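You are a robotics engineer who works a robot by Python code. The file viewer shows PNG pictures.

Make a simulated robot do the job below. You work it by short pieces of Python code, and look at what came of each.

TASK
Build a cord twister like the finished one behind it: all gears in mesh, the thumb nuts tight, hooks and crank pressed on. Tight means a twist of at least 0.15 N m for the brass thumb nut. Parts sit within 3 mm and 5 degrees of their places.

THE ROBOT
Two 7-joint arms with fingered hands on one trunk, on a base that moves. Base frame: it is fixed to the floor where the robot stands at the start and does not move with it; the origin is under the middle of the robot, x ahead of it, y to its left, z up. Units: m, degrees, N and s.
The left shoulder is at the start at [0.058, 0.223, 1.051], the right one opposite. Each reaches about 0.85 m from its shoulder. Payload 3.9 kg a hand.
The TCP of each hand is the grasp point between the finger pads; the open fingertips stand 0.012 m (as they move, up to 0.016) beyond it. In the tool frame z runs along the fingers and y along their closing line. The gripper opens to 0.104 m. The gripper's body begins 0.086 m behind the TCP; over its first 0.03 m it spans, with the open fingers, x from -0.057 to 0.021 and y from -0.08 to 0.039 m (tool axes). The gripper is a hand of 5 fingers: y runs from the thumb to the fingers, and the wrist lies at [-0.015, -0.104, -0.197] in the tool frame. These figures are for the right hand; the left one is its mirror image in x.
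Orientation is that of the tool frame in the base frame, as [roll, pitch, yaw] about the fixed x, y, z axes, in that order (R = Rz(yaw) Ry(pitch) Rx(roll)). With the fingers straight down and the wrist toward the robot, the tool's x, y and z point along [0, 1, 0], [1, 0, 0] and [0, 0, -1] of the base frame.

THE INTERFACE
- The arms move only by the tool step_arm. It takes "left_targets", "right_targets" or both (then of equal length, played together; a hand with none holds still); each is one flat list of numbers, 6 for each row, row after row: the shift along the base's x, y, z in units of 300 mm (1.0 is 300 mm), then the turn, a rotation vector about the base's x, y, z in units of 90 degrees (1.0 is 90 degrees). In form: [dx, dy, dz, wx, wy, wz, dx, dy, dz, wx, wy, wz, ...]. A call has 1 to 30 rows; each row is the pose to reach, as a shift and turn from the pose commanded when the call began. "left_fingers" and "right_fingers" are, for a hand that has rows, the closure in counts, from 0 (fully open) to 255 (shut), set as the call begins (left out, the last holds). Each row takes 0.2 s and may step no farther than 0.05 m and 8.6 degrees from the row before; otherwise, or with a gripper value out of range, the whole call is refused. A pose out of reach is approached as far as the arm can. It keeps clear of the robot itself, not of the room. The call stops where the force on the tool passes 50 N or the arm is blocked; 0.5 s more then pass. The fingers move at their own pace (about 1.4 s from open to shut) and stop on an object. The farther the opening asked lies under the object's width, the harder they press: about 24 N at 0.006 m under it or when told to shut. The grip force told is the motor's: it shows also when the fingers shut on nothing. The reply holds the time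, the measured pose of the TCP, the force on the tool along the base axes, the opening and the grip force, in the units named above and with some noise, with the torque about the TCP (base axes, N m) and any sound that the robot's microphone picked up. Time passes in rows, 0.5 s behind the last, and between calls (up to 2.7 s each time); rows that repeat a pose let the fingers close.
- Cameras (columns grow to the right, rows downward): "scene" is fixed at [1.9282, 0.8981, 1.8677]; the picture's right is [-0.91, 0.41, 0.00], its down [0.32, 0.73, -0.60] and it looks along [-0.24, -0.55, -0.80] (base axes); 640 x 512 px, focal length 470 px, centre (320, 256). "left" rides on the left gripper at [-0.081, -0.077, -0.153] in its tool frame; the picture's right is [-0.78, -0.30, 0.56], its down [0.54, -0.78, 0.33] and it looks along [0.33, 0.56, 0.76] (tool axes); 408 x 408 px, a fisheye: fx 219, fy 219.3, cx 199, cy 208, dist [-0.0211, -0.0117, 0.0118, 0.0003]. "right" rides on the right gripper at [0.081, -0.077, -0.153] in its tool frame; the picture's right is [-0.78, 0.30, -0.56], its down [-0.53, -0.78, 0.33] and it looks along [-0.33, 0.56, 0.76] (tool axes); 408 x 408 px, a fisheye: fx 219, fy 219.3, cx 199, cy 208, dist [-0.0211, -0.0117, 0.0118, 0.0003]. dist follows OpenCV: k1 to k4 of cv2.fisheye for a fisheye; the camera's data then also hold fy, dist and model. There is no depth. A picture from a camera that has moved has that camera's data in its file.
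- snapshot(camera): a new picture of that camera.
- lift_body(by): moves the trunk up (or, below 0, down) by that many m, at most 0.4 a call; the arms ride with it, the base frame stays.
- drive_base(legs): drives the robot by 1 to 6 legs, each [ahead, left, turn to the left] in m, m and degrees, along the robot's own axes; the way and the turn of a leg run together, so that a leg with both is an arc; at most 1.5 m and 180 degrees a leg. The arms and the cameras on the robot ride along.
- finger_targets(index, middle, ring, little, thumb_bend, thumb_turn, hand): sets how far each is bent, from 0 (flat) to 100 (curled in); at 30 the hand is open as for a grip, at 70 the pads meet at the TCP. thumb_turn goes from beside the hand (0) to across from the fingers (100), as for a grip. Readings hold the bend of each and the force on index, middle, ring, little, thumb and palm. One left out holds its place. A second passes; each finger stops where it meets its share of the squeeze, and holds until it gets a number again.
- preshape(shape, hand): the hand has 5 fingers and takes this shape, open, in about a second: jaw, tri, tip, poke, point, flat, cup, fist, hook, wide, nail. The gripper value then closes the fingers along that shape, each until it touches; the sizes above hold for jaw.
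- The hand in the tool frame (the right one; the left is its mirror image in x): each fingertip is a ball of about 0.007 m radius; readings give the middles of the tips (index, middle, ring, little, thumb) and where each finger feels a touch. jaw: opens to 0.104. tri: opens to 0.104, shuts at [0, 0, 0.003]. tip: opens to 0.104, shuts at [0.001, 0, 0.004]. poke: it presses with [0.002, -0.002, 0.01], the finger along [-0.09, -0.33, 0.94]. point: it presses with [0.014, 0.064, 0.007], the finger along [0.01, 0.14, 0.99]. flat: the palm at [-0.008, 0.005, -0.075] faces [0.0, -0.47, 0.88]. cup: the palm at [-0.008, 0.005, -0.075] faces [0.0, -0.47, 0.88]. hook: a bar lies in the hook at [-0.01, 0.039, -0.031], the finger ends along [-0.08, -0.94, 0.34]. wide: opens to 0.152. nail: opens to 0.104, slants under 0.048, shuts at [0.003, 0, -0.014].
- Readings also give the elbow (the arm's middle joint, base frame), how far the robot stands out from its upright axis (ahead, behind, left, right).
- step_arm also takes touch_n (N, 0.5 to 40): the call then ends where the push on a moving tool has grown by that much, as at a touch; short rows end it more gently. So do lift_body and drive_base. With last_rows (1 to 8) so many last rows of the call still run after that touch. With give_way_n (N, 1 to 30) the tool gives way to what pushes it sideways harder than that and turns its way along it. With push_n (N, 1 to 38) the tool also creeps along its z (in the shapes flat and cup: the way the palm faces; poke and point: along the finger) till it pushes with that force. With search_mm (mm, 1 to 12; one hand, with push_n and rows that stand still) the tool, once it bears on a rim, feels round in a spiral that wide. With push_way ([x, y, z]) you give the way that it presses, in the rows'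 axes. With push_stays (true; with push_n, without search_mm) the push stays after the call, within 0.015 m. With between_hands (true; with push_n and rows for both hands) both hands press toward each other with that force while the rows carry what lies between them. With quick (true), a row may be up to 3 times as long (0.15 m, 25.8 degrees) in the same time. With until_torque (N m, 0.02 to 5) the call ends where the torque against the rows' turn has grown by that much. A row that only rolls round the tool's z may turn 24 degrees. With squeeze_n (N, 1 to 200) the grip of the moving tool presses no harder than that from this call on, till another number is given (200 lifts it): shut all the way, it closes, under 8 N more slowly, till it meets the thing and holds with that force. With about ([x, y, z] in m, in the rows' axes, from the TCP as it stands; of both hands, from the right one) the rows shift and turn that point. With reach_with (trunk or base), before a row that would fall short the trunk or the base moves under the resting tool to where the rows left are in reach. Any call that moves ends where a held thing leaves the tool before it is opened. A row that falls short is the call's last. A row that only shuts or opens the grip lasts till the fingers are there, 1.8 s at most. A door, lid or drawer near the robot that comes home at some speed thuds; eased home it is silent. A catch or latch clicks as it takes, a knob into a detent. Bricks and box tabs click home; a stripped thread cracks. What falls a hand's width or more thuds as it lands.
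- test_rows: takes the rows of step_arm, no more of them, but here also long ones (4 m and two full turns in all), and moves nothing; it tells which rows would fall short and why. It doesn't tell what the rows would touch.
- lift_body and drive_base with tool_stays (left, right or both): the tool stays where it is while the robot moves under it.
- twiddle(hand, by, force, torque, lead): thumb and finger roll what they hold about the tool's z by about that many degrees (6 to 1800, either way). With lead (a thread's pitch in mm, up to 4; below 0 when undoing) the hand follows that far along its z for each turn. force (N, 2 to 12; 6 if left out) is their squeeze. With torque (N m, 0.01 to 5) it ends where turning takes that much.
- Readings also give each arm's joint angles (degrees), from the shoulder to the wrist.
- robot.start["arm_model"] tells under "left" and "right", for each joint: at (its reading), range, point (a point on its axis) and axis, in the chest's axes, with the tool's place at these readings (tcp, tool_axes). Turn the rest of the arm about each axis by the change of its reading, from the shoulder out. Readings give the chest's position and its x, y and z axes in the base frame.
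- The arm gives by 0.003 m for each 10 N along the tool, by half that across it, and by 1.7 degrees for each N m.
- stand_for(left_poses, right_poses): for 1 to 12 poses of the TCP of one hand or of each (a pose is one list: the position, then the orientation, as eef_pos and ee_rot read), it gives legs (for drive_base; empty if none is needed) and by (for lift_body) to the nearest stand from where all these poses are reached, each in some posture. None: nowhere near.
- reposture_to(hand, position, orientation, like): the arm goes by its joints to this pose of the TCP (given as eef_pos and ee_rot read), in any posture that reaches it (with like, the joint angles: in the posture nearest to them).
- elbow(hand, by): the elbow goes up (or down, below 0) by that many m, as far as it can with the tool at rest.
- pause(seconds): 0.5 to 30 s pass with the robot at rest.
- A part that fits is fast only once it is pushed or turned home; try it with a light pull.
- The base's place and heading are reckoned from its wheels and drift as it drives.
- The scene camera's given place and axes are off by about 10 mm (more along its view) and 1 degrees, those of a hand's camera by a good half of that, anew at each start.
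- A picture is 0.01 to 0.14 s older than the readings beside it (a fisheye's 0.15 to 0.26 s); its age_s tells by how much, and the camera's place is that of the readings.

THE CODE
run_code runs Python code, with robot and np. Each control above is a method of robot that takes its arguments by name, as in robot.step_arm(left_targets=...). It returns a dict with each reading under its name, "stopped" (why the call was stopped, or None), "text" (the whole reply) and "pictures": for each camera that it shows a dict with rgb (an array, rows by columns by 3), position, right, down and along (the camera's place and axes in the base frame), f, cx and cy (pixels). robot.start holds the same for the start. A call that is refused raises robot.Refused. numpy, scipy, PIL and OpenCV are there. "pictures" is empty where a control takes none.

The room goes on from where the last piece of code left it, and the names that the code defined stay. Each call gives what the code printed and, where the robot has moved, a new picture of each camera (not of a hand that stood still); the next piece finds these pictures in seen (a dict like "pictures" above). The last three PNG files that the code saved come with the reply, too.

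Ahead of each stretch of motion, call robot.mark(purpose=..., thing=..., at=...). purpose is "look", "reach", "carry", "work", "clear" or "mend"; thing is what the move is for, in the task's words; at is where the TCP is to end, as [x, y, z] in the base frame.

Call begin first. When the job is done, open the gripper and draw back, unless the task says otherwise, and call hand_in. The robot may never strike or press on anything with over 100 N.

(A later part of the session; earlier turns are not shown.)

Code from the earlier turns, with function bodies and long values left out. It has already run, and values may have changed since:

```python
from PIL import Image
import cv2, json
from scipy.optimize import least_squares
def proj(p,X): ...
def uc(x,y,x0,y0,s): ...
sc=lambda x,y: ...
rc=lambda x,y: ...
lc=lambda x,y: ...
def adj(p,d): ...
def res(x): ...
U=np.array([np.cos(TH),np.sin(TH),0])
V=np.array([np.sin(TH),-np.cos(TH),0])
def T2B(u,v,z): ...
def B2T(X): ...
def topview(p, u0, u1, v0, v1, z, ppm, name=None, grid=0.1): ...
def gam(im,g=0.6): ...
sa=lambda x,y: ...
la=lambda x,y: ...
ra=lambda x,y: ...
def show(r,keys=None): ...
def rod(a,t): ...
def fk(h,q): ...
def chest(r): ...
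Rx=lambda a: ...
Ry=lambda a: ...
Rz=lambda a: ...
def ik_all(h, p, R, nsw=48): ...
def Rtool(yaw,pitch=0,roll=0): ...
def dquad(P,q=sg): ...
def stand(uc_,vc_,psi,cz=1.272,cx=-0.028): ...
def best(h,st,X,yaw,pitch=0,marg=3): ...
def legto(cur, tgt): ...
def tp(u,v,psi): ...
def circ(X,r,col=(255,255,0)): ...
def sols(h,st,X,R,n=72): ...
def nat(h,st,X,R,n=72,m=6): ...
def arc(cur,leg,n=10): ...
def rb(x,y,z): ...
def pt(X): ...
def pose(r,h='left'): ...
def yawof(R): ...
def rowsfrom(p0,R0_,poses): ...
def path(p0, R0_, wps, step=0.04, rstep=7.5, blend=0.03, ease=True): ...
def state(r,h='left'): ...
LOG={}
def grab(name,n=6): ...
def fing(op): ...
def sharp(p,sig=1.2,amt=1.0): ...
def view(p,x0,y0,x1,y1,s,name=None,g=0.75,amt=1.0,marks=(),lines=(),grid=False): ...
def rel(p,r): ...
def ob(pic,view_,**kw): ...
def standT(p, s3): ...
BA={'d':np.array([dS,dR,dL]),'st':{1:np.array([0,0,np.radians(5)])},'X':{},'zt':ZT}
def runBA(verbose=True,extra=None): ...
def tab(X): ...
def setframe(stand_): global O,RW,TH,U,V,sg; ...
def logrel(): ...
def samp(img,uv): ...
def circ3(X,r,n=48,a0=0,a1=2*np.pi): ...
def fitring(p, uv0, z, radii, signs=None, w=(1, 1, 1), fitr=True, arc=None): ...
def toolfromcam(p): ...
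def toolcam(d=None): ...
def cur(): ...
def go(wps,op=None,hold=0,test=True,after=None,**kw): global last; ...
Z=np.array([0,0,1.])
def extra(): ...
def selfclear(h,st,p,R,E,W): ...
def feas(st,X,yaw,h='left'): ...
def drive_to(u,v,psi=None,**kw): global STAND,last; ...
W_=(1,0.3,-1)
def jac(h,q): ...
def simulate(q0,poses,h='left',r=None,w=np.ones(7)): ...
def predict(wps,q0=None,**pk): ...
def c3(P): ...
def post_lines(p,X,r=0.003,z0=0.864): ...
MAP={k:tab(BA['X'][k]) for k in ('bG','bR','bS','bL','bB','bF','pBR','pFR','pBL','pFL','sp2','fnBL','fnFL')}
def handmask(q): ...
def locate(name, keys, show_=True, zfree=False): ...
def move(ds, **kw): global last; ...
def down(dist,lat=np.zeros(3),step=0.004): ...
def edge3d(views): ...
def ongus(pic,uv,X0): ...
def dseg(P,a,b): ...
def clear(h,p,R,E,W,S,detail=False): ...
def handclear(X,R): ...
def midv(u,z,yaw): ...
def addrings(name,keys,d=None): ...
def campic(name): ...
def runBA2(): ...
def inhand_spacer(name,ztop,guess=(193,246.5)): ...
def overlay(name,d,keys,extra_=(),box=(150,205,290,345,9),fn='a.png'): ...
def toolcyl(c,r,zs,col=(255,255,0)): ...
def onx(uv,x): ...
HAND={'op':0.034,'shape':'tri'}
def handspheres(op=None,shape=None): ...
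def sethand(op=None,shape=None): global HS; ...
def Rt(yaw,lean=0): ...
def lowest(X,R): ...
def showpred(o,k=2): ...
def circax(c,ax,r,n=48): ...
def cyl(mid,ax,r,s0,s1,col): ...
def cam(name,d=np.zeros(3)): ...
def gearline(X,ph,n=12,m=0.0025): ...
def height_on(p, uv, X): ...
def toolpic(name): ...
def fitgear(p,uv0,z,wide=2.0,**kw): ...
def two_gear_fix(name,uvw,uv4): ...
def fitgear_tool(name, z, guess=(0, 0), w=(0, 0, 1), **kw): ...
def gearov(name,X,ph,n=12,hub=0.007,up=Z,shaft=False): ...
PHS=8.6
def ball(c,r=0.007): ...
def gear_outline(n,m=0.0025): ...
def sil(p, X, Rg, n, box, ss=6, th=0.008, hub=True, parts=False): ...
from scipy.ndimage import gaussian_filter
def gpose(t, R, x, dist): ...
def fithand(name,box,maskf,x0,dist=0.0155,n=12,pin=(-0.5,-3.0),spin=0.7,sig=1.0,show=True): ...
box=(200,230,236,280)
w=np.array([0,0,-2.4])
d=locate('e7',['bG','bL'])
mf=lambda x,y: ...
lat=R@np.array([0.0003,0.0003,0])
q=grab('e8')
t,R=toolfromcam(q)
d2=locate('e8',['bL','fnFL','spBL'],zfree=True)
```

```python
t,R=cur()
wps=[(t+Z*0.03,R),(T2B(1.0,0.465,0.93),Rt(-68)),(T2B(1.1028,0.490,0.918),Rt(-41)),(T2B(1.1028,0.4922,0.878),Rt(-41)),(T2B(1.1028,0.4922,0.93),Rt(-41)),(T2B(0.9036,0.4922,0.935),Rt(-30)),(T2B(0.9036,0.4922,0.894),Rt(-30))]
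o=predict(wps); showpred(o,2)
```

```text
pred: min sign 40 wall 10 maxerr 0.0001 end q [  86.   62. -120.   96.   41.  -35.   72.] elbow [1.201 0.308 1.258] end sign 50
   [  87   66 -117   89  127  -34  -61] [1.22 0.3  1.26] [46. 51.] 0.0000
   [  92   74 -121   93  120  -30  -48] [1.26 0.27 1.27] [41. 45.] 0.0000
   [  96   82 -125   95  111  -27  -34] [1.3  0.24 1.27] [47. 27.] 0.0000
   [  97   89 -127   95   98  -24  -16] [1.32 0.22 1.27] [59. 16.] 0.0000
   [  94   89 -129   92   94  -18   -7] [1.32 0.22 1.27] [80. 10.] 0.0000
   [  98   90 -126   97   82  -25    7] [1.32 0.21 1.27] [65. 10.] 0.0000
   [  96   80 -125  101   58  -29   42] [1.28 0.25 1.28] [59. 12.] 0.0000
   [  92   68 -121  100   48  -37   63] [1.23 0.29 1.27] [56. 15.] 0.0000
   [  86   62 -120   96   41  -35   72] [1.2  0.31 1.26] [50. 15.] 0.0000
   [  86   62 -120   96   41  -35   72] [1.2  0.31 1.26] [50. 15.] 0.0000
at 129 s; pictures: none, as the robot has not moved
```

```python
t,R=cur()
robot.mark(purpose="clear",thing="orange gear",at=list(t+Z*0.03))
move([np.zeros(3),Z*0.0,Z*0.008,Z*0.02,Z*0.032],op=0.021)
q=grab('e9')
view(q,150,205,290,345,7,'c.png',g=0.7,amt=1.2,grid=True)
d2=locate('e9',['bL','bG','fnFL','spBL'],zfree=True)
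pa=adj(q,BA['d'][2])
XF=T2B(*MAP['bF'][:2],0.874)+d2; XS=T2B(*MAP['bS'][:2],0.874)+d2
view(q,185,230,255,300,14,'a.png',g=0.7,amt=1.2,lines=[proj(pa,gearline(XS,PHS)),proj(pa,gearline(XF,5)),(proj(pa,circ3(XF+Z*0.026,0.003)),(255,255,0))],grid=True)
```

```text
t 131.4 stopped None | tcp [0.9012 0.431  0.9292] yaw -92.5 tilt 0.20 elbow [1.226 0.297 1.27 ] q [89.0, 67.3, -116.6, 91.1, 124.0, -35.3, -57.4] clear sign 37 wall 54 chest z 1.2795
   F(u,v,z) [ 0.9 -0.6 -0.4] M [-0.03, -0.04, 0.0] open 0.0192 grip 0.1 ff [0.1, 0.0, 0.0, 0.1, 0.0, 0.0] bend [60.0, 93.0, 95.0, 96.0, 62.0, 100.0]
    ["left joints allow a turn about the tool's z of: [140.0, -10.0]"]
   cam tcp [0.9011 0.4305 0.93  ] dz read 32.4
map shift (u,v,z) mm [ 0.28 -0.65 -2.49] {'bL': ([4.65, 0.55], np.float64(8.5)), 'bG': ([-0.44, -1.62], np.float64(3.1)), 'fnFL': ([0.98, 0.17], np.float64(11.7)), 'spBL': ([-0.3, -0.09], np.float64(5.6))}
at 131 s; pictures: scene, left, c.png, a.png
```

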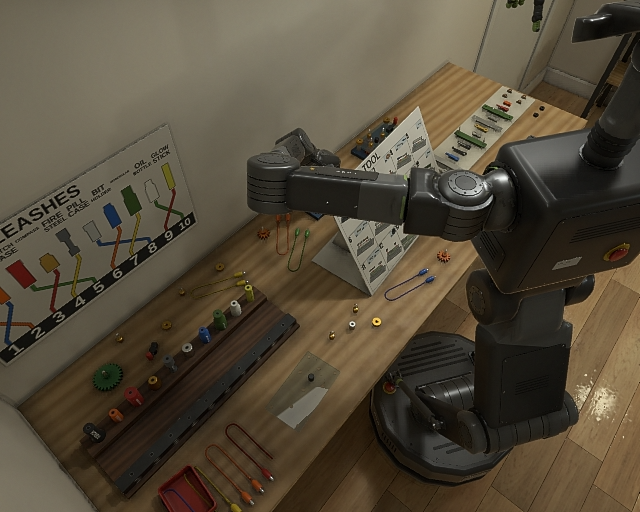

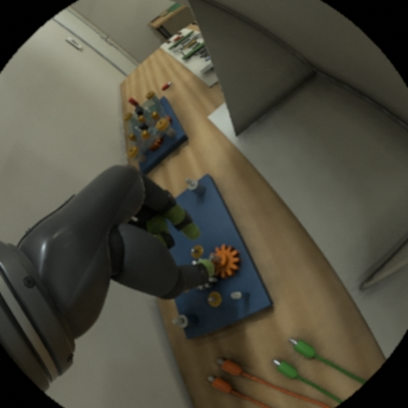

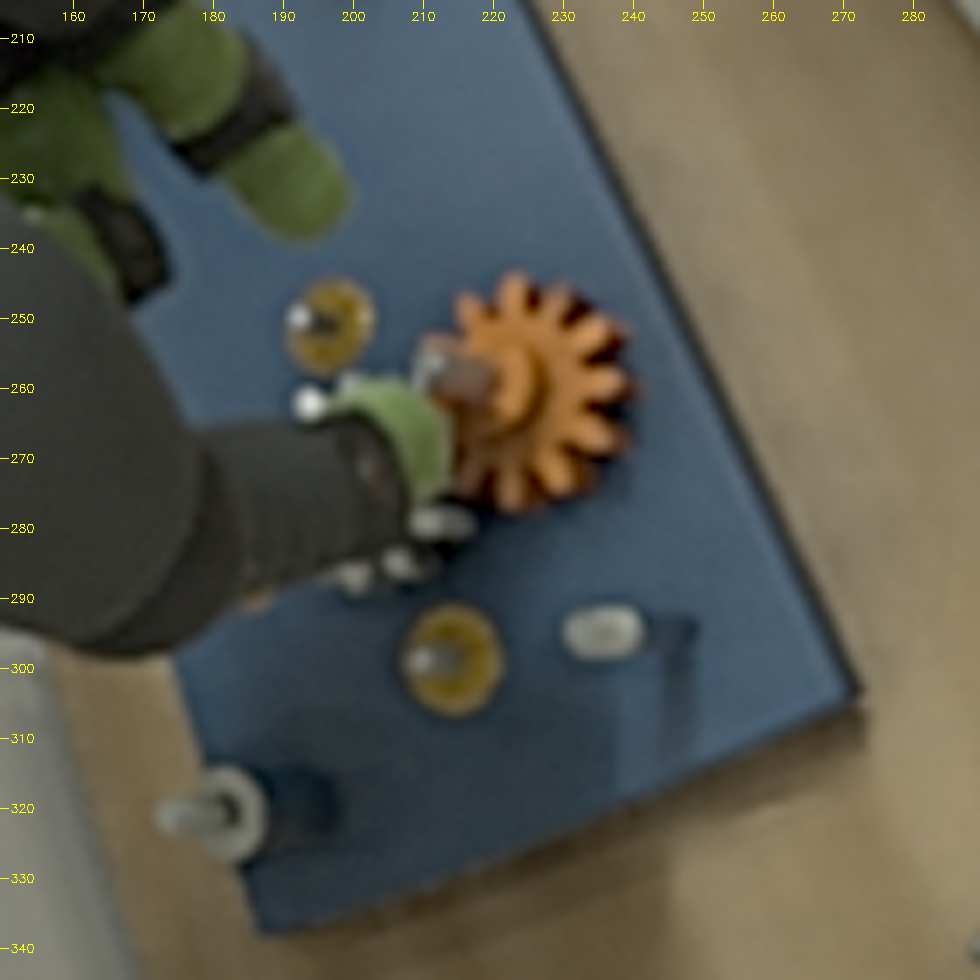

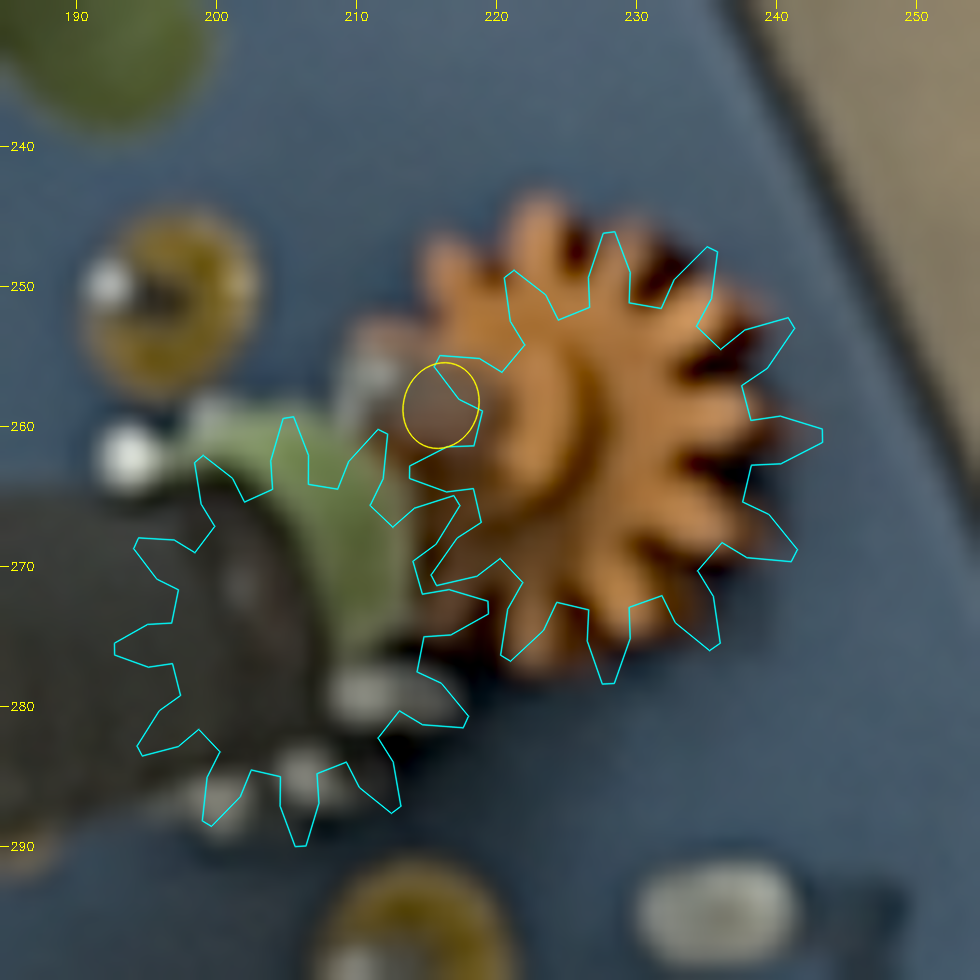

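```python
def locate2(name,keys,d0=None,zfree=True,show_=True):
    q=LOG[name]; pa=adj(q,BA['d'][2]); d=np.zeros(3) if d0 is None else d0
    for it in range(3):
        obs=[]
        for k in keys:
            X=T2B(*MAP[k]); uv0=proj(pa,X+d)
            if k[0]=='b': uv,_,rr=fitring(pa,uv0,X[2],[0.008],[-1],w=W_); ok=abs(rr[0]-0.0082)<0.0007
            elif k[:2]=='sp': uv,_,rr=fitring(pa,uv0,X[2],[0.007,0.003],[-1,1]); ok=abs(rr[0]-0.007)<0.0007
            elif k[:2]=='fn': uv,_,rr=fitring(pa,uv0,X[2],[0.0108],[-1],w=(1,0.5,-1)); ok=abs(rr[0]-0.0112)<0.0008
            obs.append((k,X,uv,rr[0],ok))
        def res(d): return np.r_[np.concatenate([(proj(pa,X+d)-uv)/0.2*(1 if ok else 0.02) for k,X,uv,_,ok in obs]),d[2]/(0.002 if zfree else 0.0006)]
        d=least_squares(res,d,loss='soft_l1',x_scale=1e-3).x
    if show_: print('map shift (u,v,z) mm',np.round([d@U*1e3,d@V*1e3,d[2]*1e3],2),{k:(np.round(proj(pa,X+d)-uv,2).tolist(),round(float(r)*1e3,1),bool(ok)) for k,X,uv,r,ok in obs})
    return d
d2=locate2('e9',['bL','bR','spFR','spBL'])
def fitbase(name,X0,ph0,maskf,n=12,rad=24,free='z',sig=1.0,show='b.png'):
    # gear that stands upright: fit height (free='z') or place (free='xy') and phase
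    q=LOG[name]; pa=adj(q,BA['d'][2]); c=proj(pa,X0); box=tuple(int(round(v_)) for v_ in (c[0]-rad,c[1]-rad,c[0]+rad,c[1]+rad))
    img=q['rgb'].astype(float)[box[1]:box[3],box[0]:box[2]]; yy,xx=np.mgrid[box[1]:box[3],box[0]:box[2]]
    hub=np.zeros(xx.shape,np.uint8)
    for h,r in [(h,0.0085) for h in np.linspace(0,0.0073,4)]+[(h,0.0045) for h in np.linspace(0.007,0.026,8)]:
        cv2.fillPoly(hub,[np.round(proj(pa,circ3(X0+Z*h,r))-box[:2]).astype(np.int32)],1)
    M=maskf(xx,yy)&(hub==0)&(np.hypot(xx-c[0],yy-c[1])<rad)
    def P(x): return X0+(x[0]*U+x[1]*V)*1e-3 if free=='xy' else X0+(x[0]*Z+x[1]*lat_)*1e-3
    ray_=X0-pa['position']; lat_=np.cross(ray_,Z); lat_/=np.linalg.norm(lat_)
    def model(x):
        s_,f_=sil(pa,P(x),Rz(np.radians(x[2])),n,box,parts=True); s_=gaussian_filter(s_,sig); f_=gaussian_filter(f_,sig); gx=(xx-xx.mean())/20; gy=(yy-yy.mean())/20
        A=np.stack([f_,f_*gy,f_*gx,s_-f_,(s_-f_)*gy,1-s_,(1-s_)*gy,(1-s_)*gx],-1); return A@np.linalg.lstsq(A[M],img[M],rcond=None)[0]
    res=lambda x:((model(x)-img)[M]).ravel()/25
    best=min((least_squares(res,[0,0,p_],jac=lambda x:np.stack([(res(x+e)-res(x-e))/(2*e.sum()) for e in np.diag([.2,.15,.6])],1),max_nfev=15) for p_ in np.atleast_1d(ph0)),key=lambda s:s.cost)
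    x=best.x
    if show:
        mm=model(x); mm[~M]*=0.4; Image.fromarray(np.uint8(np.clip(cv2.resize(np.hstack([img,mm]),None,fx=480/2/rad,fy=480/2/rad,interpolation=cv2.INTER_CUBIC)*1.6,0,255))).save(show)
    print('fit',free,np.round(x,2),'cost %.1f'%best.cost); return P(x),x[2]
q=LOG['e9']; pa=adj(q,BA['d'][2])
XF=T2B(*MAP['bF'][:2],0.874)+d2; XS=T2B(*MAP['bS'][:2],0.874)+d2
Xf,phf=fitbase('e9',XF,[0,8],lambda x,y:(x>215)&(np.hypot(x-209,y-281)>10),rad=21)
view(q,185,230,255,300,14,'a.png',g=0.7,amt=1.2,lines=[proj(pa,gearline(XS,PHS)),proj(pa,gearline(XF,5)),(proj(pa,circ3(XF+Z*0.026,0.003)),(255,255,0))],grid=True)
```

```text
map shift (u,v,z) mm [-1.69  1.34  3.95] {'bL': ([-0.33, -0.27], 8.5, True), 'bR': ([-0.11, 0.2], 8.2, True), 'spFR': ([0.74, -0.06], 6.7, True), 'spBL': ([0.12, 0.09], 7.4, True)}
fit z [ 0.44 -0.1   5.76] cost 156.9
at 131 s; pictures: b.png, a.png
```

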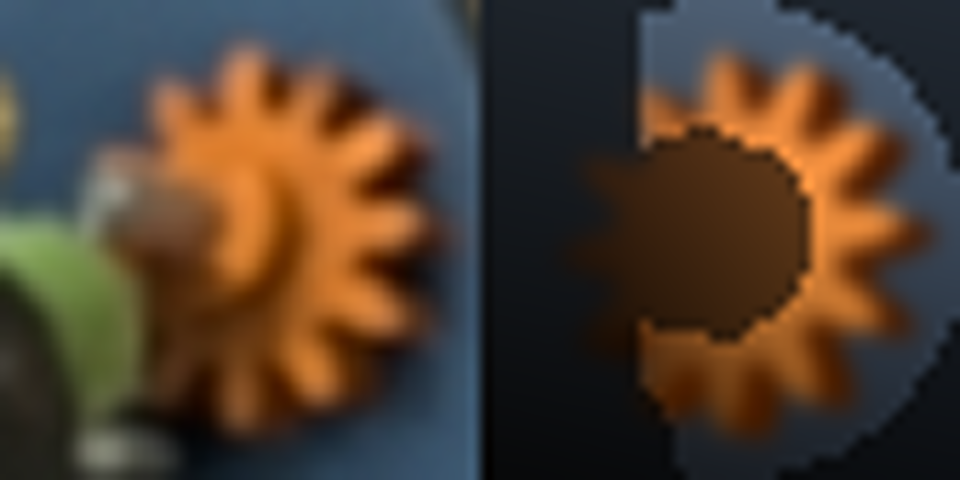

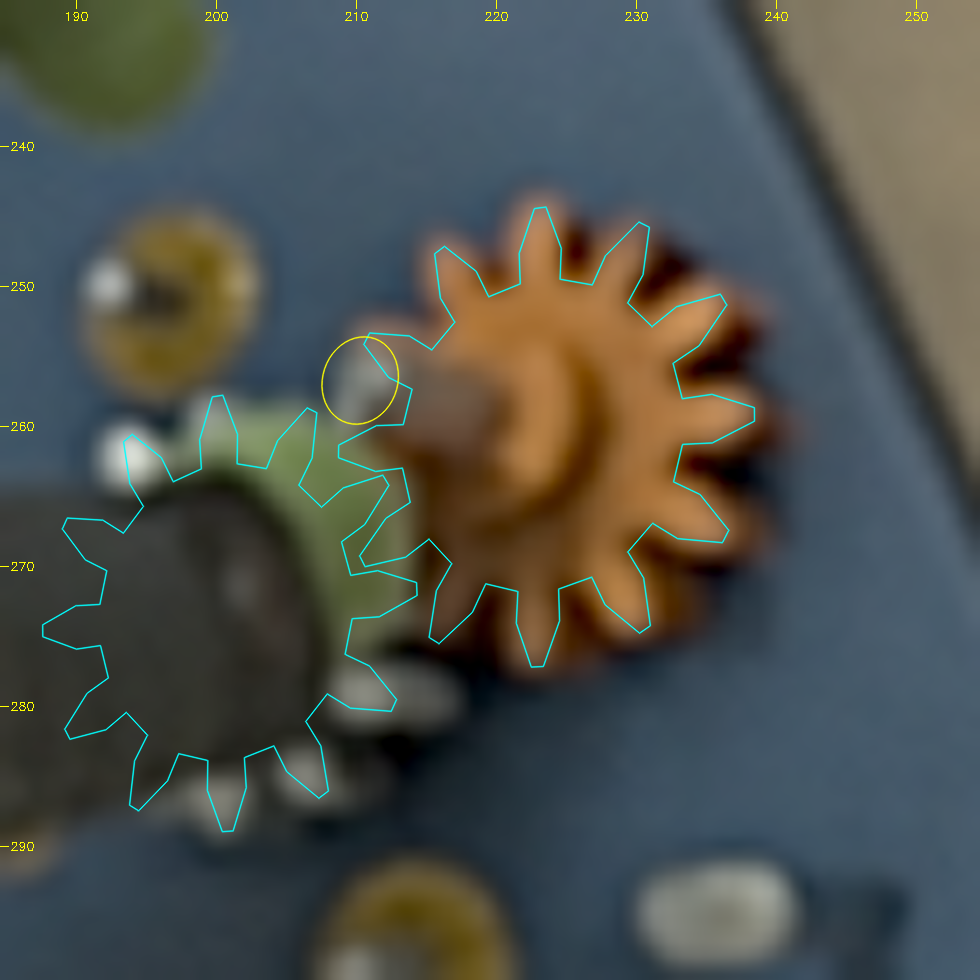

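```python
robot.mark(purpose="reach",thing="orange gear",at=list(T2B(1.1028,0.4922,0.878)))
wps=[(T2B(1.0,0.463,0.93),Rt(-68)),(T2B(1.1028,0.489,0.912),Rt(-41))]
predict(wps); go(wps)
q=grab('f0'); pa=adj(q,BA['d'][2]); t,R=toolfromcam(q)
X0=T2B(1.1028,0.4922,0.858); print(proj(pa,X0))
X,ph,s_=fitgear(pa,proj(pa,X0),0.858,w=(1,-0.5,-0.5)); print(B2T(X),ph,s_)
X,ph=fitbase('f0',X,[ph],lambda x,y:(np.hypot(x-204,y-269)>11)&(x>205),free='xy',rad=22)
print(B2T(X),ph,np.round(R.T@(X-t)*1e3,1))
view(q,150,205,290,345,7,'a.png',g=0.7,amt=1.2,grid=True,lines=gearov('f0',X,ph,shaft=True))
```

```text
pred: min sign 36 wall 13 maxerr 0.0001 end q [  94.   91. -126.   94.   91.  -21.   -5.] elbow [1.328 0.207 1.269] end sign 71
t 133.5 stopped None | tcp [1.103  0.4898 0.9123] yaw -41.2 tilt 0.00 elbow [1.329 0.208 1.27 ] q [93.5, 91.2, -124.9, 94.1, 91.2, -21.8, -5.5] clear sign 71 wall 12 chest z 1.278
   F(u,v,z) [ 0.2  1.  -1. ] M [-0.02, 0.0, -0.01] open 0.0192 grip 0.0 ff [0.1, 0.1, 0.1, 0.1, 0.1, 0.0] bend [60.0, 93.0, 95.0, 96.0, 62.0, 100.0]
    ["left joints allow a turn about the tool's z of: [0.0, 0.0]"]
   cam tcp [1.102  0.4902 0.9113] yaw -41.2 z axis [-0.0016 -0.0002 -1.    ]
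[222.8178 257.9858]
[1.1017 0.4947 0.858 ] -6.995747670317556 1.3694540299707958
fit xy [ 0.24 -0.51 -6.11] cost 87.9
[1.1019 0.4942 0.858 ] -6.11473112795504 [ 2.6  3.1 53.3]
at 133 s; pictures: scene, left, b.png, a.png
```

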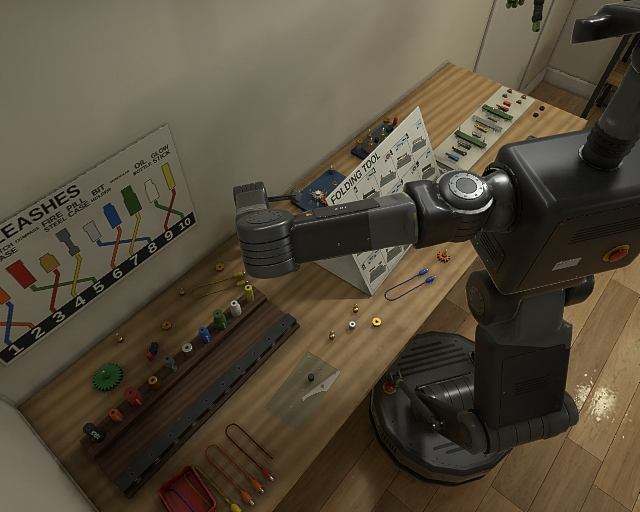

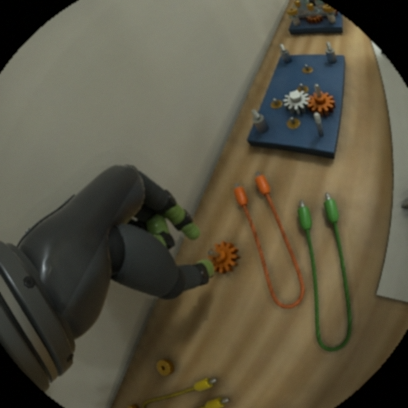

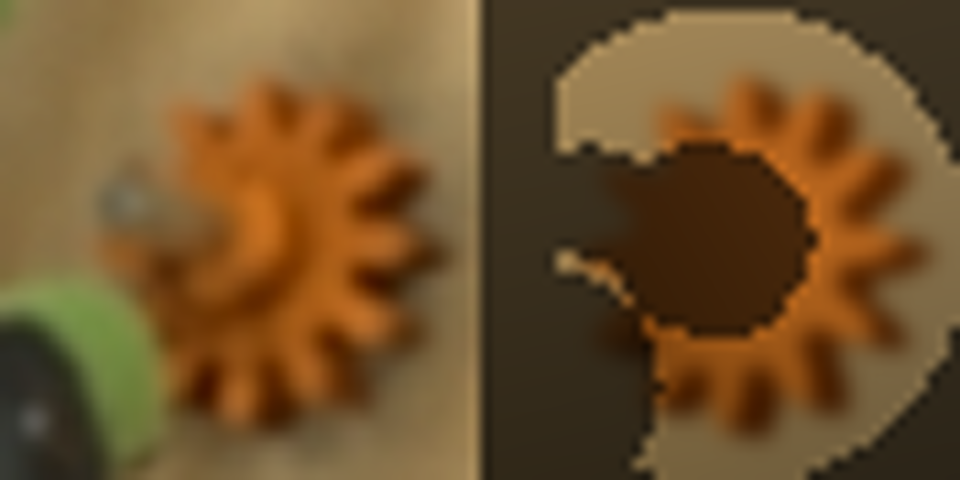

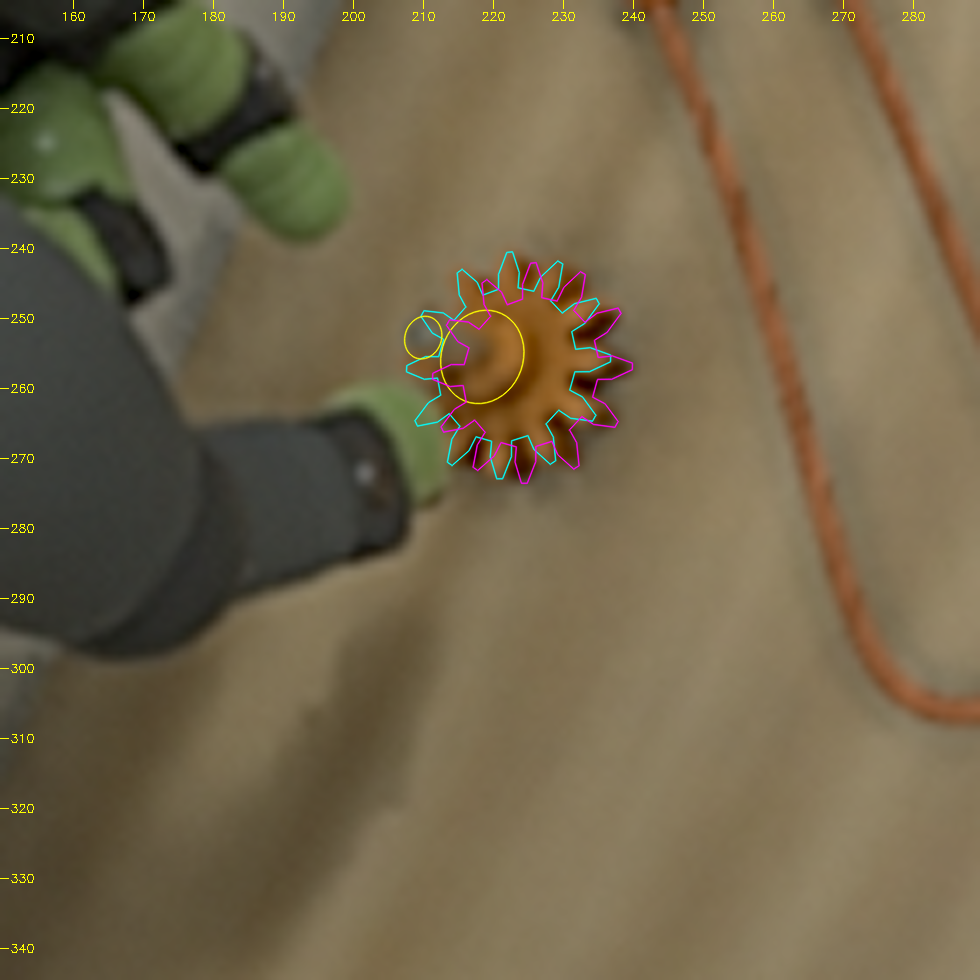

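```python
t,R=cur()
R2=Rt(-36)
tg=X.copy(); tg-=R2@np.array([-0.0003,-0.002,0]); lat=tg-t; lat[2]=0; dz=0.9118-0.878; w=np.array([0,0,-36-yawof(R)])
move([np.r_[lat*0.7-Z*0.006,w*0.6],np.r_[lat-Z*0.016,w],np.r_[lat-Z*0.026,w],np.r_[lat-Z*(dz-0.002),w],np.r_[lat-Z*dz,w]],touch_n=4)
q=grab('f1'); pa=adj(q,BA['d'][2]); t,R=toolfromcam(q)
zt=(t[2]+q['tcp'][2])/2; X0=t+R@np.array([-0.0003,-0.002,zt-0.858])
X1,ph=fitbase('f1',X0,[-6],lambda x,y:(np.hypot(x-204,y-269)>11.5)&(np.hypot(x-193,y-233)>10)&(x>200),free='xy',rad=24)
print(B2T(X1),ph,np.round(R.T@(X1-t)*1e3,1))
view(q,150,205,290,345,7,'a.png',g=0.7,amt=1.2,grid=True,lines=gearov('f1',X1,ph,shaft=True))
```

```text
t 135.6 stopped None | tcp [1.1007 0.4952 0.8769] yaw -35.8 tilt 0.22 elbow [1.31  0.226 1.266] q [88.6, 86.3, -127.3, 91.3, 77.3, -14.8, 14.8] clear sign 94 wall 9 chest z 1.278
   F(u,v,z) [ 0.1 -0.2  0.4] M [0.03, 0.0, 0.01] open 0.0192 grip 0.1 ff [0.0, 0.0, 0.1, 0.0, 0.0, 0.0] bend [60.0, 93.0, 95.0, 96.0, 62.0, 100.0]
    ["left joints allow a turn about the tool's z of: [0.0, 0.0]"]
   cam tcp [1.1009 0.4954 0.8762] dz read -35.4
fit xy [ 0.61 -1.52 -4.88] cost 64.5
[1.1025 0.492  0.8576] -4.877609231024369 [-0.7 -3.6 18.5]
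at 136 s; pictures: scene, left, b.png, a.png
```

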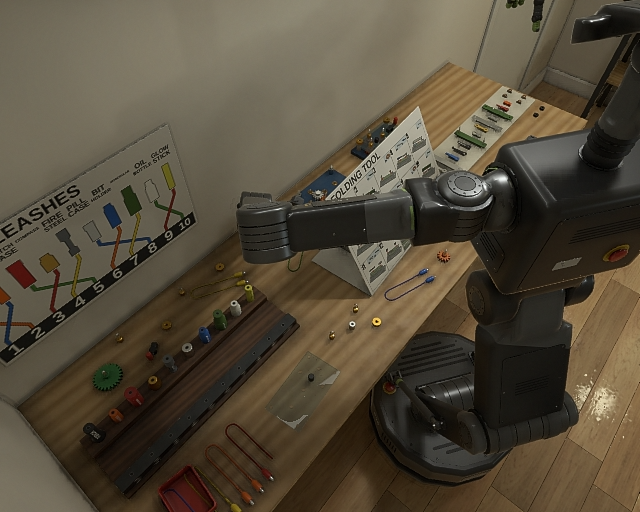

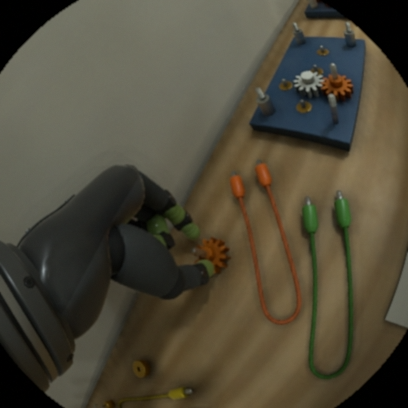

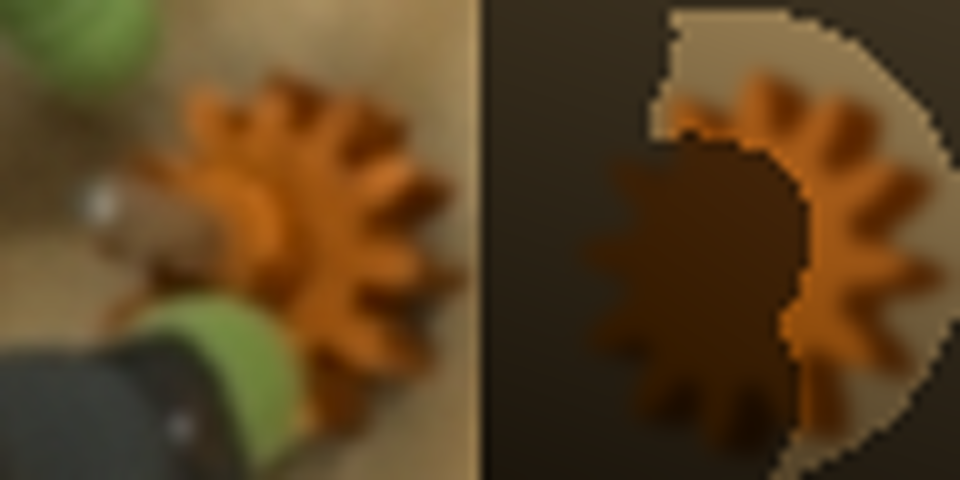

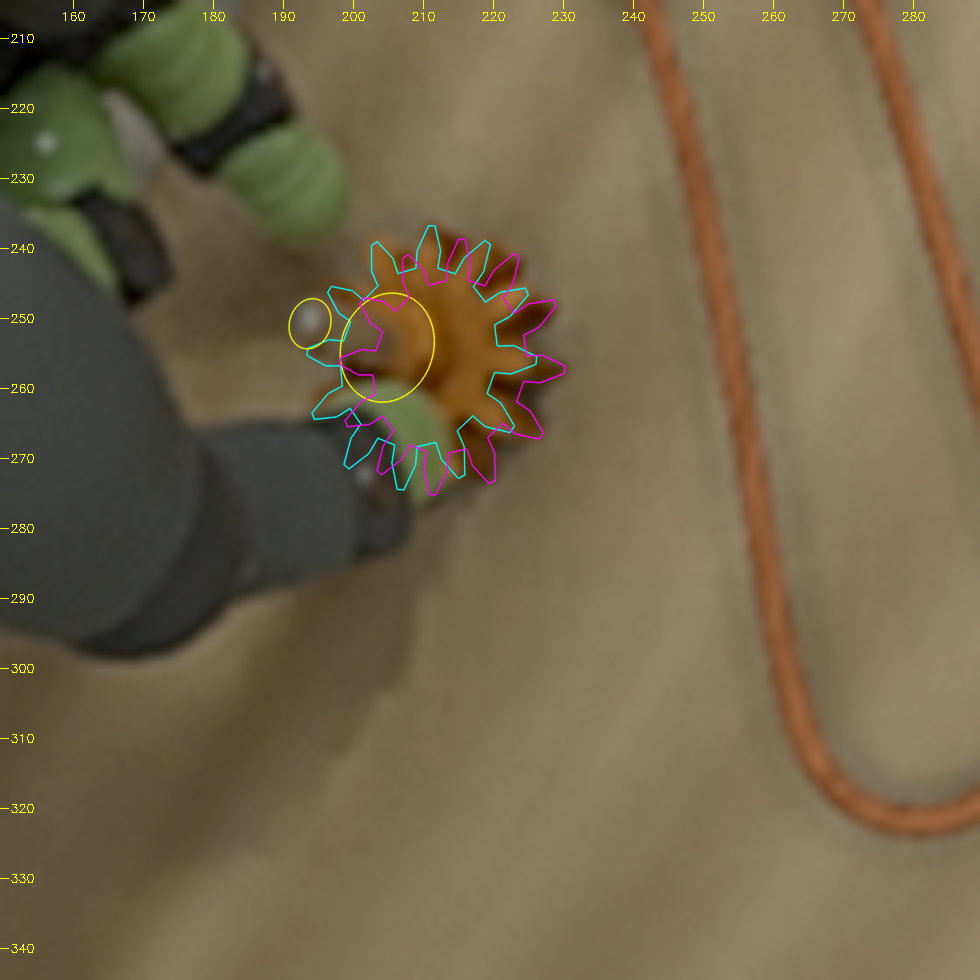

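```python
last=robot.step_arm(left_targets=[0.0]*6,left_fingers=255,squeeze_n=5); state(last); print(last['left_fingertips'])
ff=last['left_finger forces']
assert ff[0]>3 and ff[4]>3
t,R=cur(); R2=Rt(-26)
tgt=T2B(0.9036,0.4922,0.934)-R2@np.array([0.0003,-0.003,0])
robot.mark(purpose="carry",thing="orange gear",at=list(tgt-Z*0.04))
wps=[(t+Z*0.012,R),(t+Z*0.045-V*0.002,R),(T2B(1.03,0.492,0.938),Rt(-32)),(T2B(0.94,0.494,0.938),Rt(-27)),(tgt,R2)]
predict(wps); go(wps,blend=0.015)
q=grab('f2')
view(q,150,205,290,345,7,'a.png',g=0.7,amt=1.2,grid=True)
```

```text
t 136.7 stopped None | tcp [1.1009 0.4952 0.8771] yaw -35.8 tilt 0.22 elbow [1.31  0.226 1.266] q [88.6, 86.3, -127.3, 91.3, 77.3, -14.8, 14.8] clear sign 94 wall 9 chest z 1.278
   F(u,v,z) [-0.2  0.2  0.5] M [0.01, -0.01, -0.02] open 0.0 grip 4.6 ff [6.4, 0.1, 0.0, 0.1, 6.2, 0.1] bend [68.0, 94.0, 97.0, 98.0, 68.0, 100.0]
    ["left joints allow a turn about the tool's z of: [0.0, 0.0]", 'left_mean force: [-0.18, -0.03, 0.4]', 'left_touch: [[-0.0008, 0.0001, 0.0047], -, -, -, [-0.0004, -0.0058, 0.0047]]']
[[-0.0017, 0.0045, 0.0043], [0.0086, -0.0045, -0.0489], [0.024, -0.0071, -0.0581], [0.0369, -0.0075, -0.0647], [0.0, -0.0126, 0.0022]]
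pred: min sign 58 wall 9 maxerr 0.0001 end q [  90.   64. -117.  100.   46.  -43.   70.] elbow [1.211 0.304 1.269] end sign 58
t 138.8 stopped None | tcp [0.9012 0.4968 0.9364] yaw -26.1 tilt 0.36 elbow [1.216 0.299 1.264] q [86.9, 65.3, -112.6, 100.3, 45.0, -44.2, 69.0] clear sign 59 wall 13 chest z 1.2779
   F(u,v,z) [ 0.5  0.3 -0.4] M [0.01, 0.01, -0.05] open 0.0 grip 3.0 ff [5.5, 0.0, 0.1, 0.1, 5.3, 0.1] bend [67.0, 97.0, 99.0, 100.0, 68.0, 100.0]
    ["left joints allow a turn about the tool's z of: [20.0, -150.0]", 'left_touch: [[0.0002, 0.0001, 0.0037], -, -, -, [0.0, -0.0061, 0.0043]]']
   cam tcp [0.9033 0.4953 0.9354] yaw -26.0 z axis [ 0.0025  0.0022 -1.    ]
at 139 s; pictures: scene, left, a.png
```

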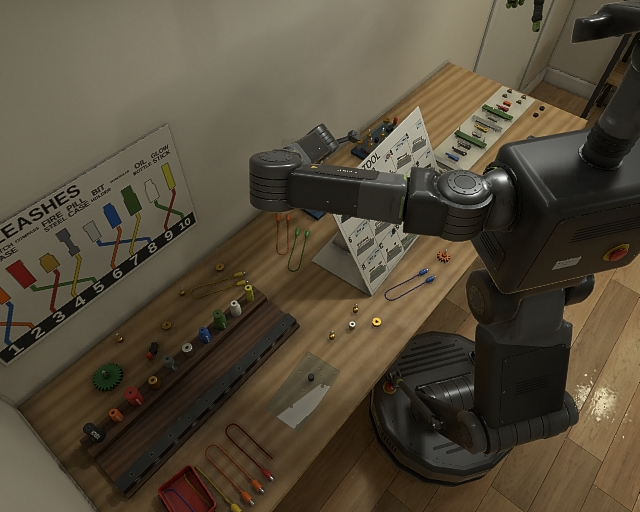

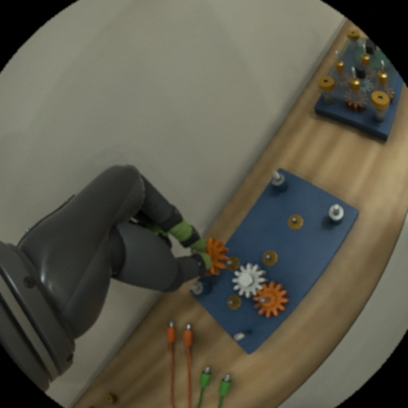

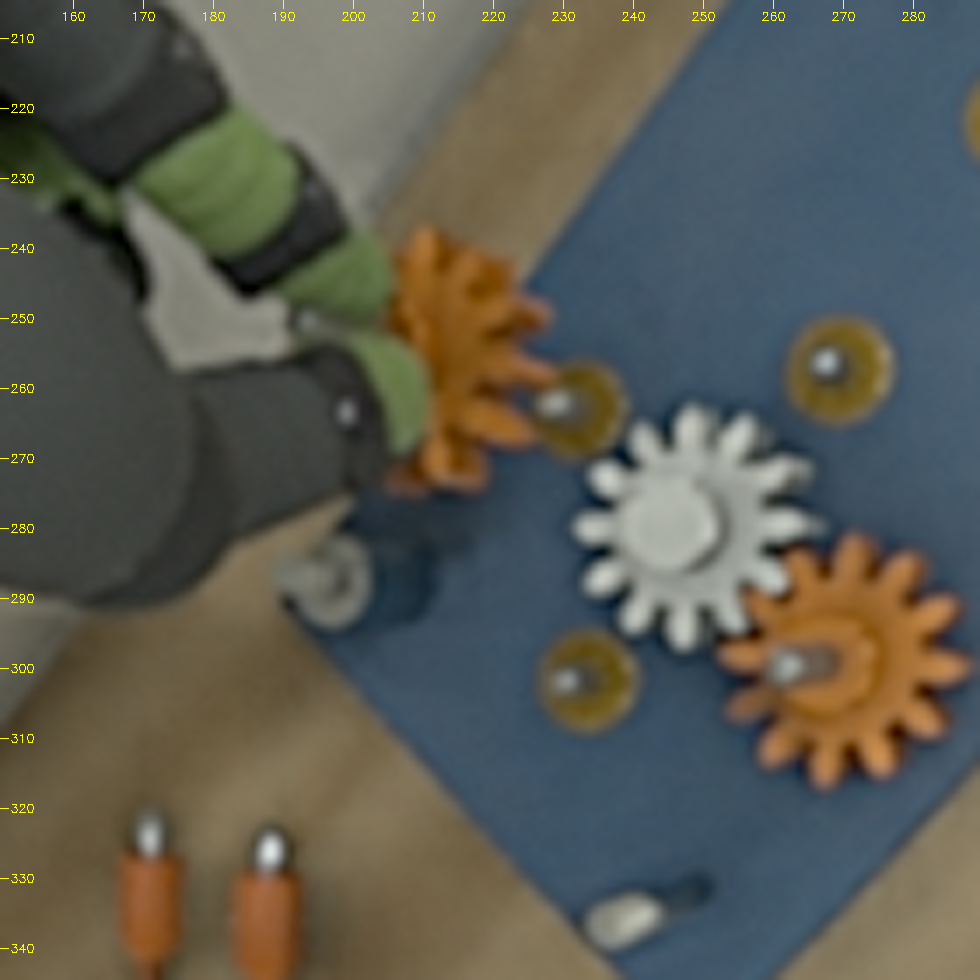

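```python
def fithand(name,box,maskf,x0,dist=0.0155,n=12,pin=(-0.3,-3.0),spin=0.7,sig=1.0,show=True,bgs=()):
    q=LOG[name]; pa=adj(q,BA['d'][2]); t,R=toolfromcam(q)
    img=q['rgb'].astype(float)[box[1]:box[3],box[0]:box[2]]
    yy,xx=np.mgrid[box[1]:box[3],box[0]:box[2]]; M=maskf(xx,yy); B=[gaussian_filter(f(xx,yy).astype(float),0.8) for f in bgs]
    def model(x):
        X,Rg,up=gpose(t,R,x,dist); s_,f_=sil(pa,X,Rg,n,box,parts=True); s_=gaussian_filter(s_,sig); f_=gaussian_filter(f_,sig)
        gx=(xx-xx.mean())/20; gy=(yy-yy.mean())/20
        A=np.stack([f_,f_*gy,s_-f_,(s_-f_)*gy,1-s_,(1-s_)*gy]+[(1-s_)*b for b in B],-1); c=np.linalg.lstsq(A[M],img[M],rcond=None)[0]
        return A@c
    def res(x): return np.r_[((model(x)-img)[M]).ravel()/25,(x[0]-pin[0])/spin*3,(x[1]-pin[1])/spin*3]
    best=min((least_squares(res,x_,jac=lambda x:np.stack([(res(x+e)-res(x-e))/(2*e.sum()) for e in np.diag([.15,.15,.15,.15,.6])],1),max_nfev=15) for x_ in x0),key=lambda s:s.cost)
    x=best.x; X,Rg,up=gpose(t,R,x,dist)
    if show:
        mm=model(x); mm[~M]*=0.4; k=480/(box[2]-box[0])
        Image.fromarray(np.uint8(np.clip(cv2.resize(np.hstack([img,mm]),None,fx=k,fy=k,interpolation=cv2.INTER_CUBIC)*1.6,0,255))).save('b.png')
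    print('fit',np.round(x,2),'cost %.1f'%best.cost,'face (tool)',np.round(R.T@(X-t)*1e3,1),'bottom (tool)',np.round(R.T@(X-up*0.008-t)*1e3,1),'tilt %.1f'%np.degrees(np.arccos(up[2])))
    return x,X,Rg,up
d=locate2('f2',['bL','bR','bG','bB','spFR','spBR'])
q=LOG['f2']; pa=adj(q,BA['d'][2]); t,R=toolfromcam(q)
print('pin in tool',np.round(R.T@(T2B(*MAP['bB'])+d-t)*1e3,1))
XF=T2B(*MAP['bF'][:2],0.874)+d; XS=T2B(*MAP['bS'][:2],0.874)+d; cF=proj(pa,XF); cS=proj(pa,XS)
_,phS=fitbase('f2',XS,[8],lambda x,y:(np.hypot(x-cF[0],y-cF[1])>19)&(np.hypot(x-232,y-263)>8.5)&(np.hypot(x-233,y-302)>8.5),rad=21,show='c.png')
_,phF=fitbase('f2',XF,[5],lambda x,y:(np.hypot(x-cS[0],y-cS[1])>19),rad=22,show=None)
box=(200,230,236,280)
mf=lambda x,y:(np.hypot(x-198,y-244)>9.5)&(np.hypot(x-202.5,y-261)>11)&(np.hypot(x-232,y-263)>8)&(x>205)&(np.hypot(x-206,y-252)>7)
x,X,Rg,up=fithand('f2',box,mf,[[-0.5,-3,0,1,p_] for p_ in (0,8)],dist=0.015,bgs=[lambda x,y:(x-225)+(y-243)*0.73<0 ])
G=gear_outline(12)
view(q,170,215,250,295,12,'a.png',g=0.7,amt=1.2,lines=[proj(pa,X+G@Rg.T),(proj(pa,X+(G-Z*0.008)@Rg.T),(255,0,255))],grid=True)
```

```text
map shift (u,v,z) mm [1.71 0.5  0.15] {'bL': ([0.27, -0.27], 8.1, True), 'bR': ([0.06, 0.07], 8.1, True), 'bG': ([-0.03, 0.03], 8.1, True), 'bB': ([-0.1, 0.03], 7.9, True), 'spFR': ([0.11, 0.53], 7.3, True), 'spBR': ([-0.63, -0.51], 6.6, True)}
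pin in tool [ 0.5 -3.3 70.1]
fit z [ 2.54 -0.06  9.29] cost 176.8
fit z [ 1.69 -0.02  5.23] cost 127.9
fit [-0.08 -3.06  0.6  -0.17  3.34] cost 280.2 face (tool) [ 0.5 -3.2 19. ] bottom (tool) [ 0.8 -3.3 27. ] tilt 2.5
at 139 s; pictures: c.png, b.png, a.png
```

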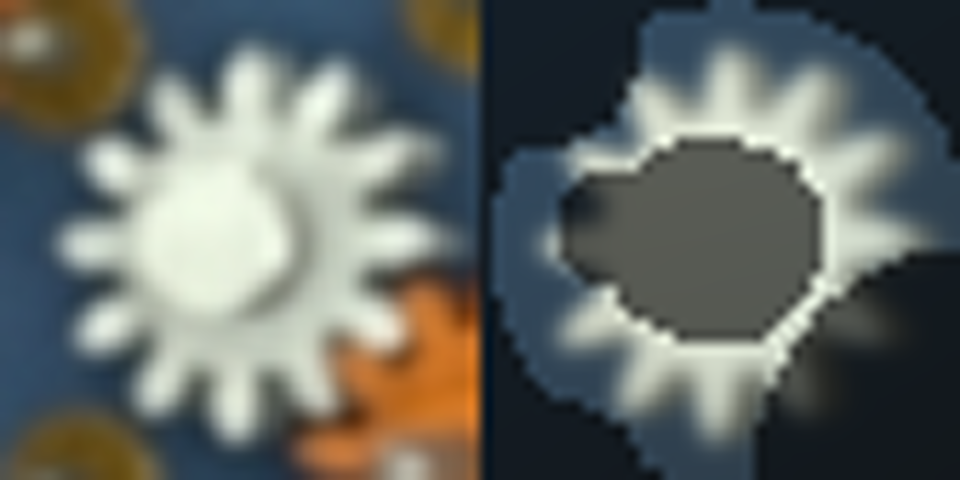

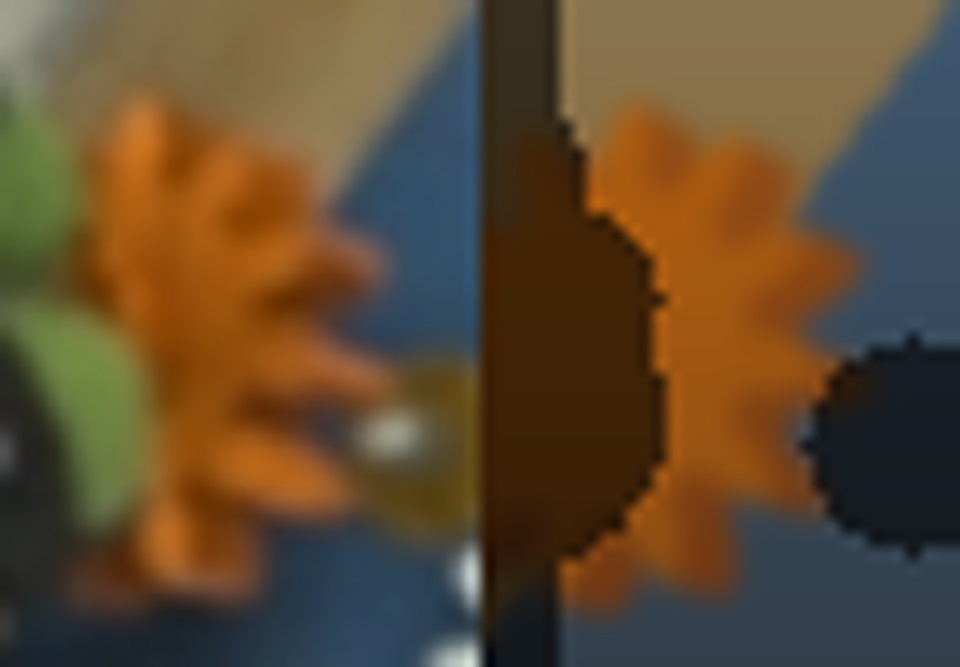

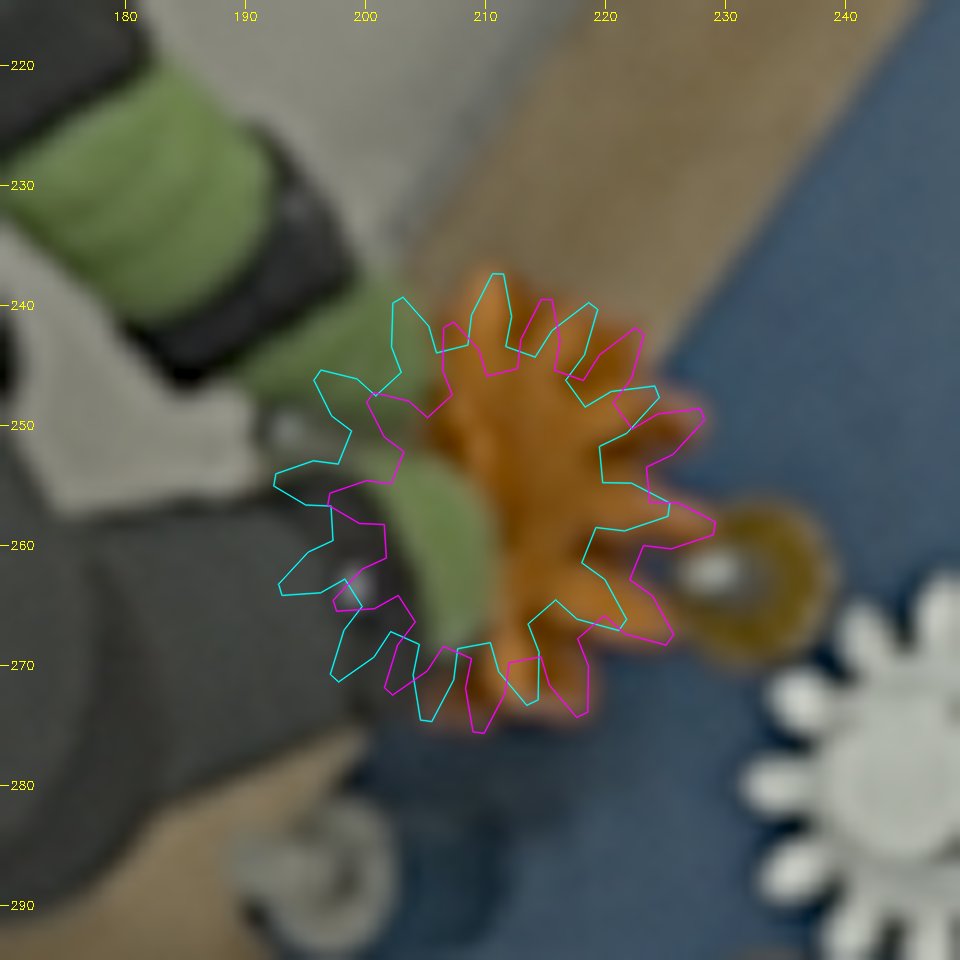

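```python
t,R=cur()
lat=R@np.array([-0.0003,0.0,0]); lat[2]=0
move([lat*0.6-Z*0.007,lat-Z*0.019,lat-Z*0.027],touch_n=3)
q=grab('f3'); pa=adj(q,BA['d'][2]); t,R=toolfromcam(q)
view(q,150,205,290,345,7,'c.png',g=0.7,amt=1.2,grid=True)
d=locate2('f3',['bL','bR','bG','spFR','spBR'])
print('pin in tool',np.round(R.T@(T2B(*MAP['bB'])+d-t)*1e3,1))
e1,e2=[proj(pa,T2B(u_,0.510,0.864)+d) for u_ in (0.88,0.92)]
mf=lambda x,y:(np.hypot(x-198,y-244)>9.5)&(np.hypot(x-202.5,y-261)>11)&(x>205)&(np.hypot(x-206,y-252)>7)&(np.hypot(x-proj(pa,T2B(*MAP['bS'][:2],0.875)+d)[0],y-proj(pa,T2B(*MAP['bS'][:2],0.875)+d)[1])>21)
x,X,Rg,up=fithand('f3',box,mf,[[-0.5,-3,0,1,p_] for p_ in (0,8)],dist=0.015)
```

```text
t 140.3 stopped None | tcp [0.9018 0.495  0.908 ] yaw -26.2 tilt 0.28 elbow [1.21  0.303 1.25 ] q [82.9, 63.7, -112.4, 97.8, 41.4, -41.8, 71.8] clear sign 49 wall 15 chest z 1.2779
   F(u,v,z) [-0.   0.3 -0.1] M [-0.01, 0.01, 0.02] open 0.0 grip 3.0 ff [5.5, 0.1, 0.0, 0.1, 5.4, 0.1] bend [67.0, 97.0, 99.0, 100.0, 68.0, 100.0]
    ["left joints allow a turn about the tool's z of: [20.0, -160.0]", 'left_touch: [[0.0005, 0.0, 0.004], -, -, -, [-0.0008, -0.0061, 0.0038]]']
   cam tcp [0.9018 0.4941 0.9075] dz read -28.4
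map shift (u,v,z) mm [-0.55  0.53 -1.07] {'bL': ([-0.14, -0.38], 8.0, True), 'bR': ([-0.1, -0.02], 8.0, True), 'bG': ([0.04, -0.08], 8.1, True), 'spFR': ([0.34, 1.1], 7.4, True), 'spBR': ([-0.13, -0.75], 6.2, False)}
pin in tool [ 0.4 -1.8 43.4]
fit [ 0.16 -3.11  0.62  0.94  0.44] cost 296.9 face (tool) [ 0.8 -2.2 19. ] bottom (tool) [ 1.1 -1.7 26.9] tilt 4.5
at 140 s; pictures: scene, left, c.png, b.png
```

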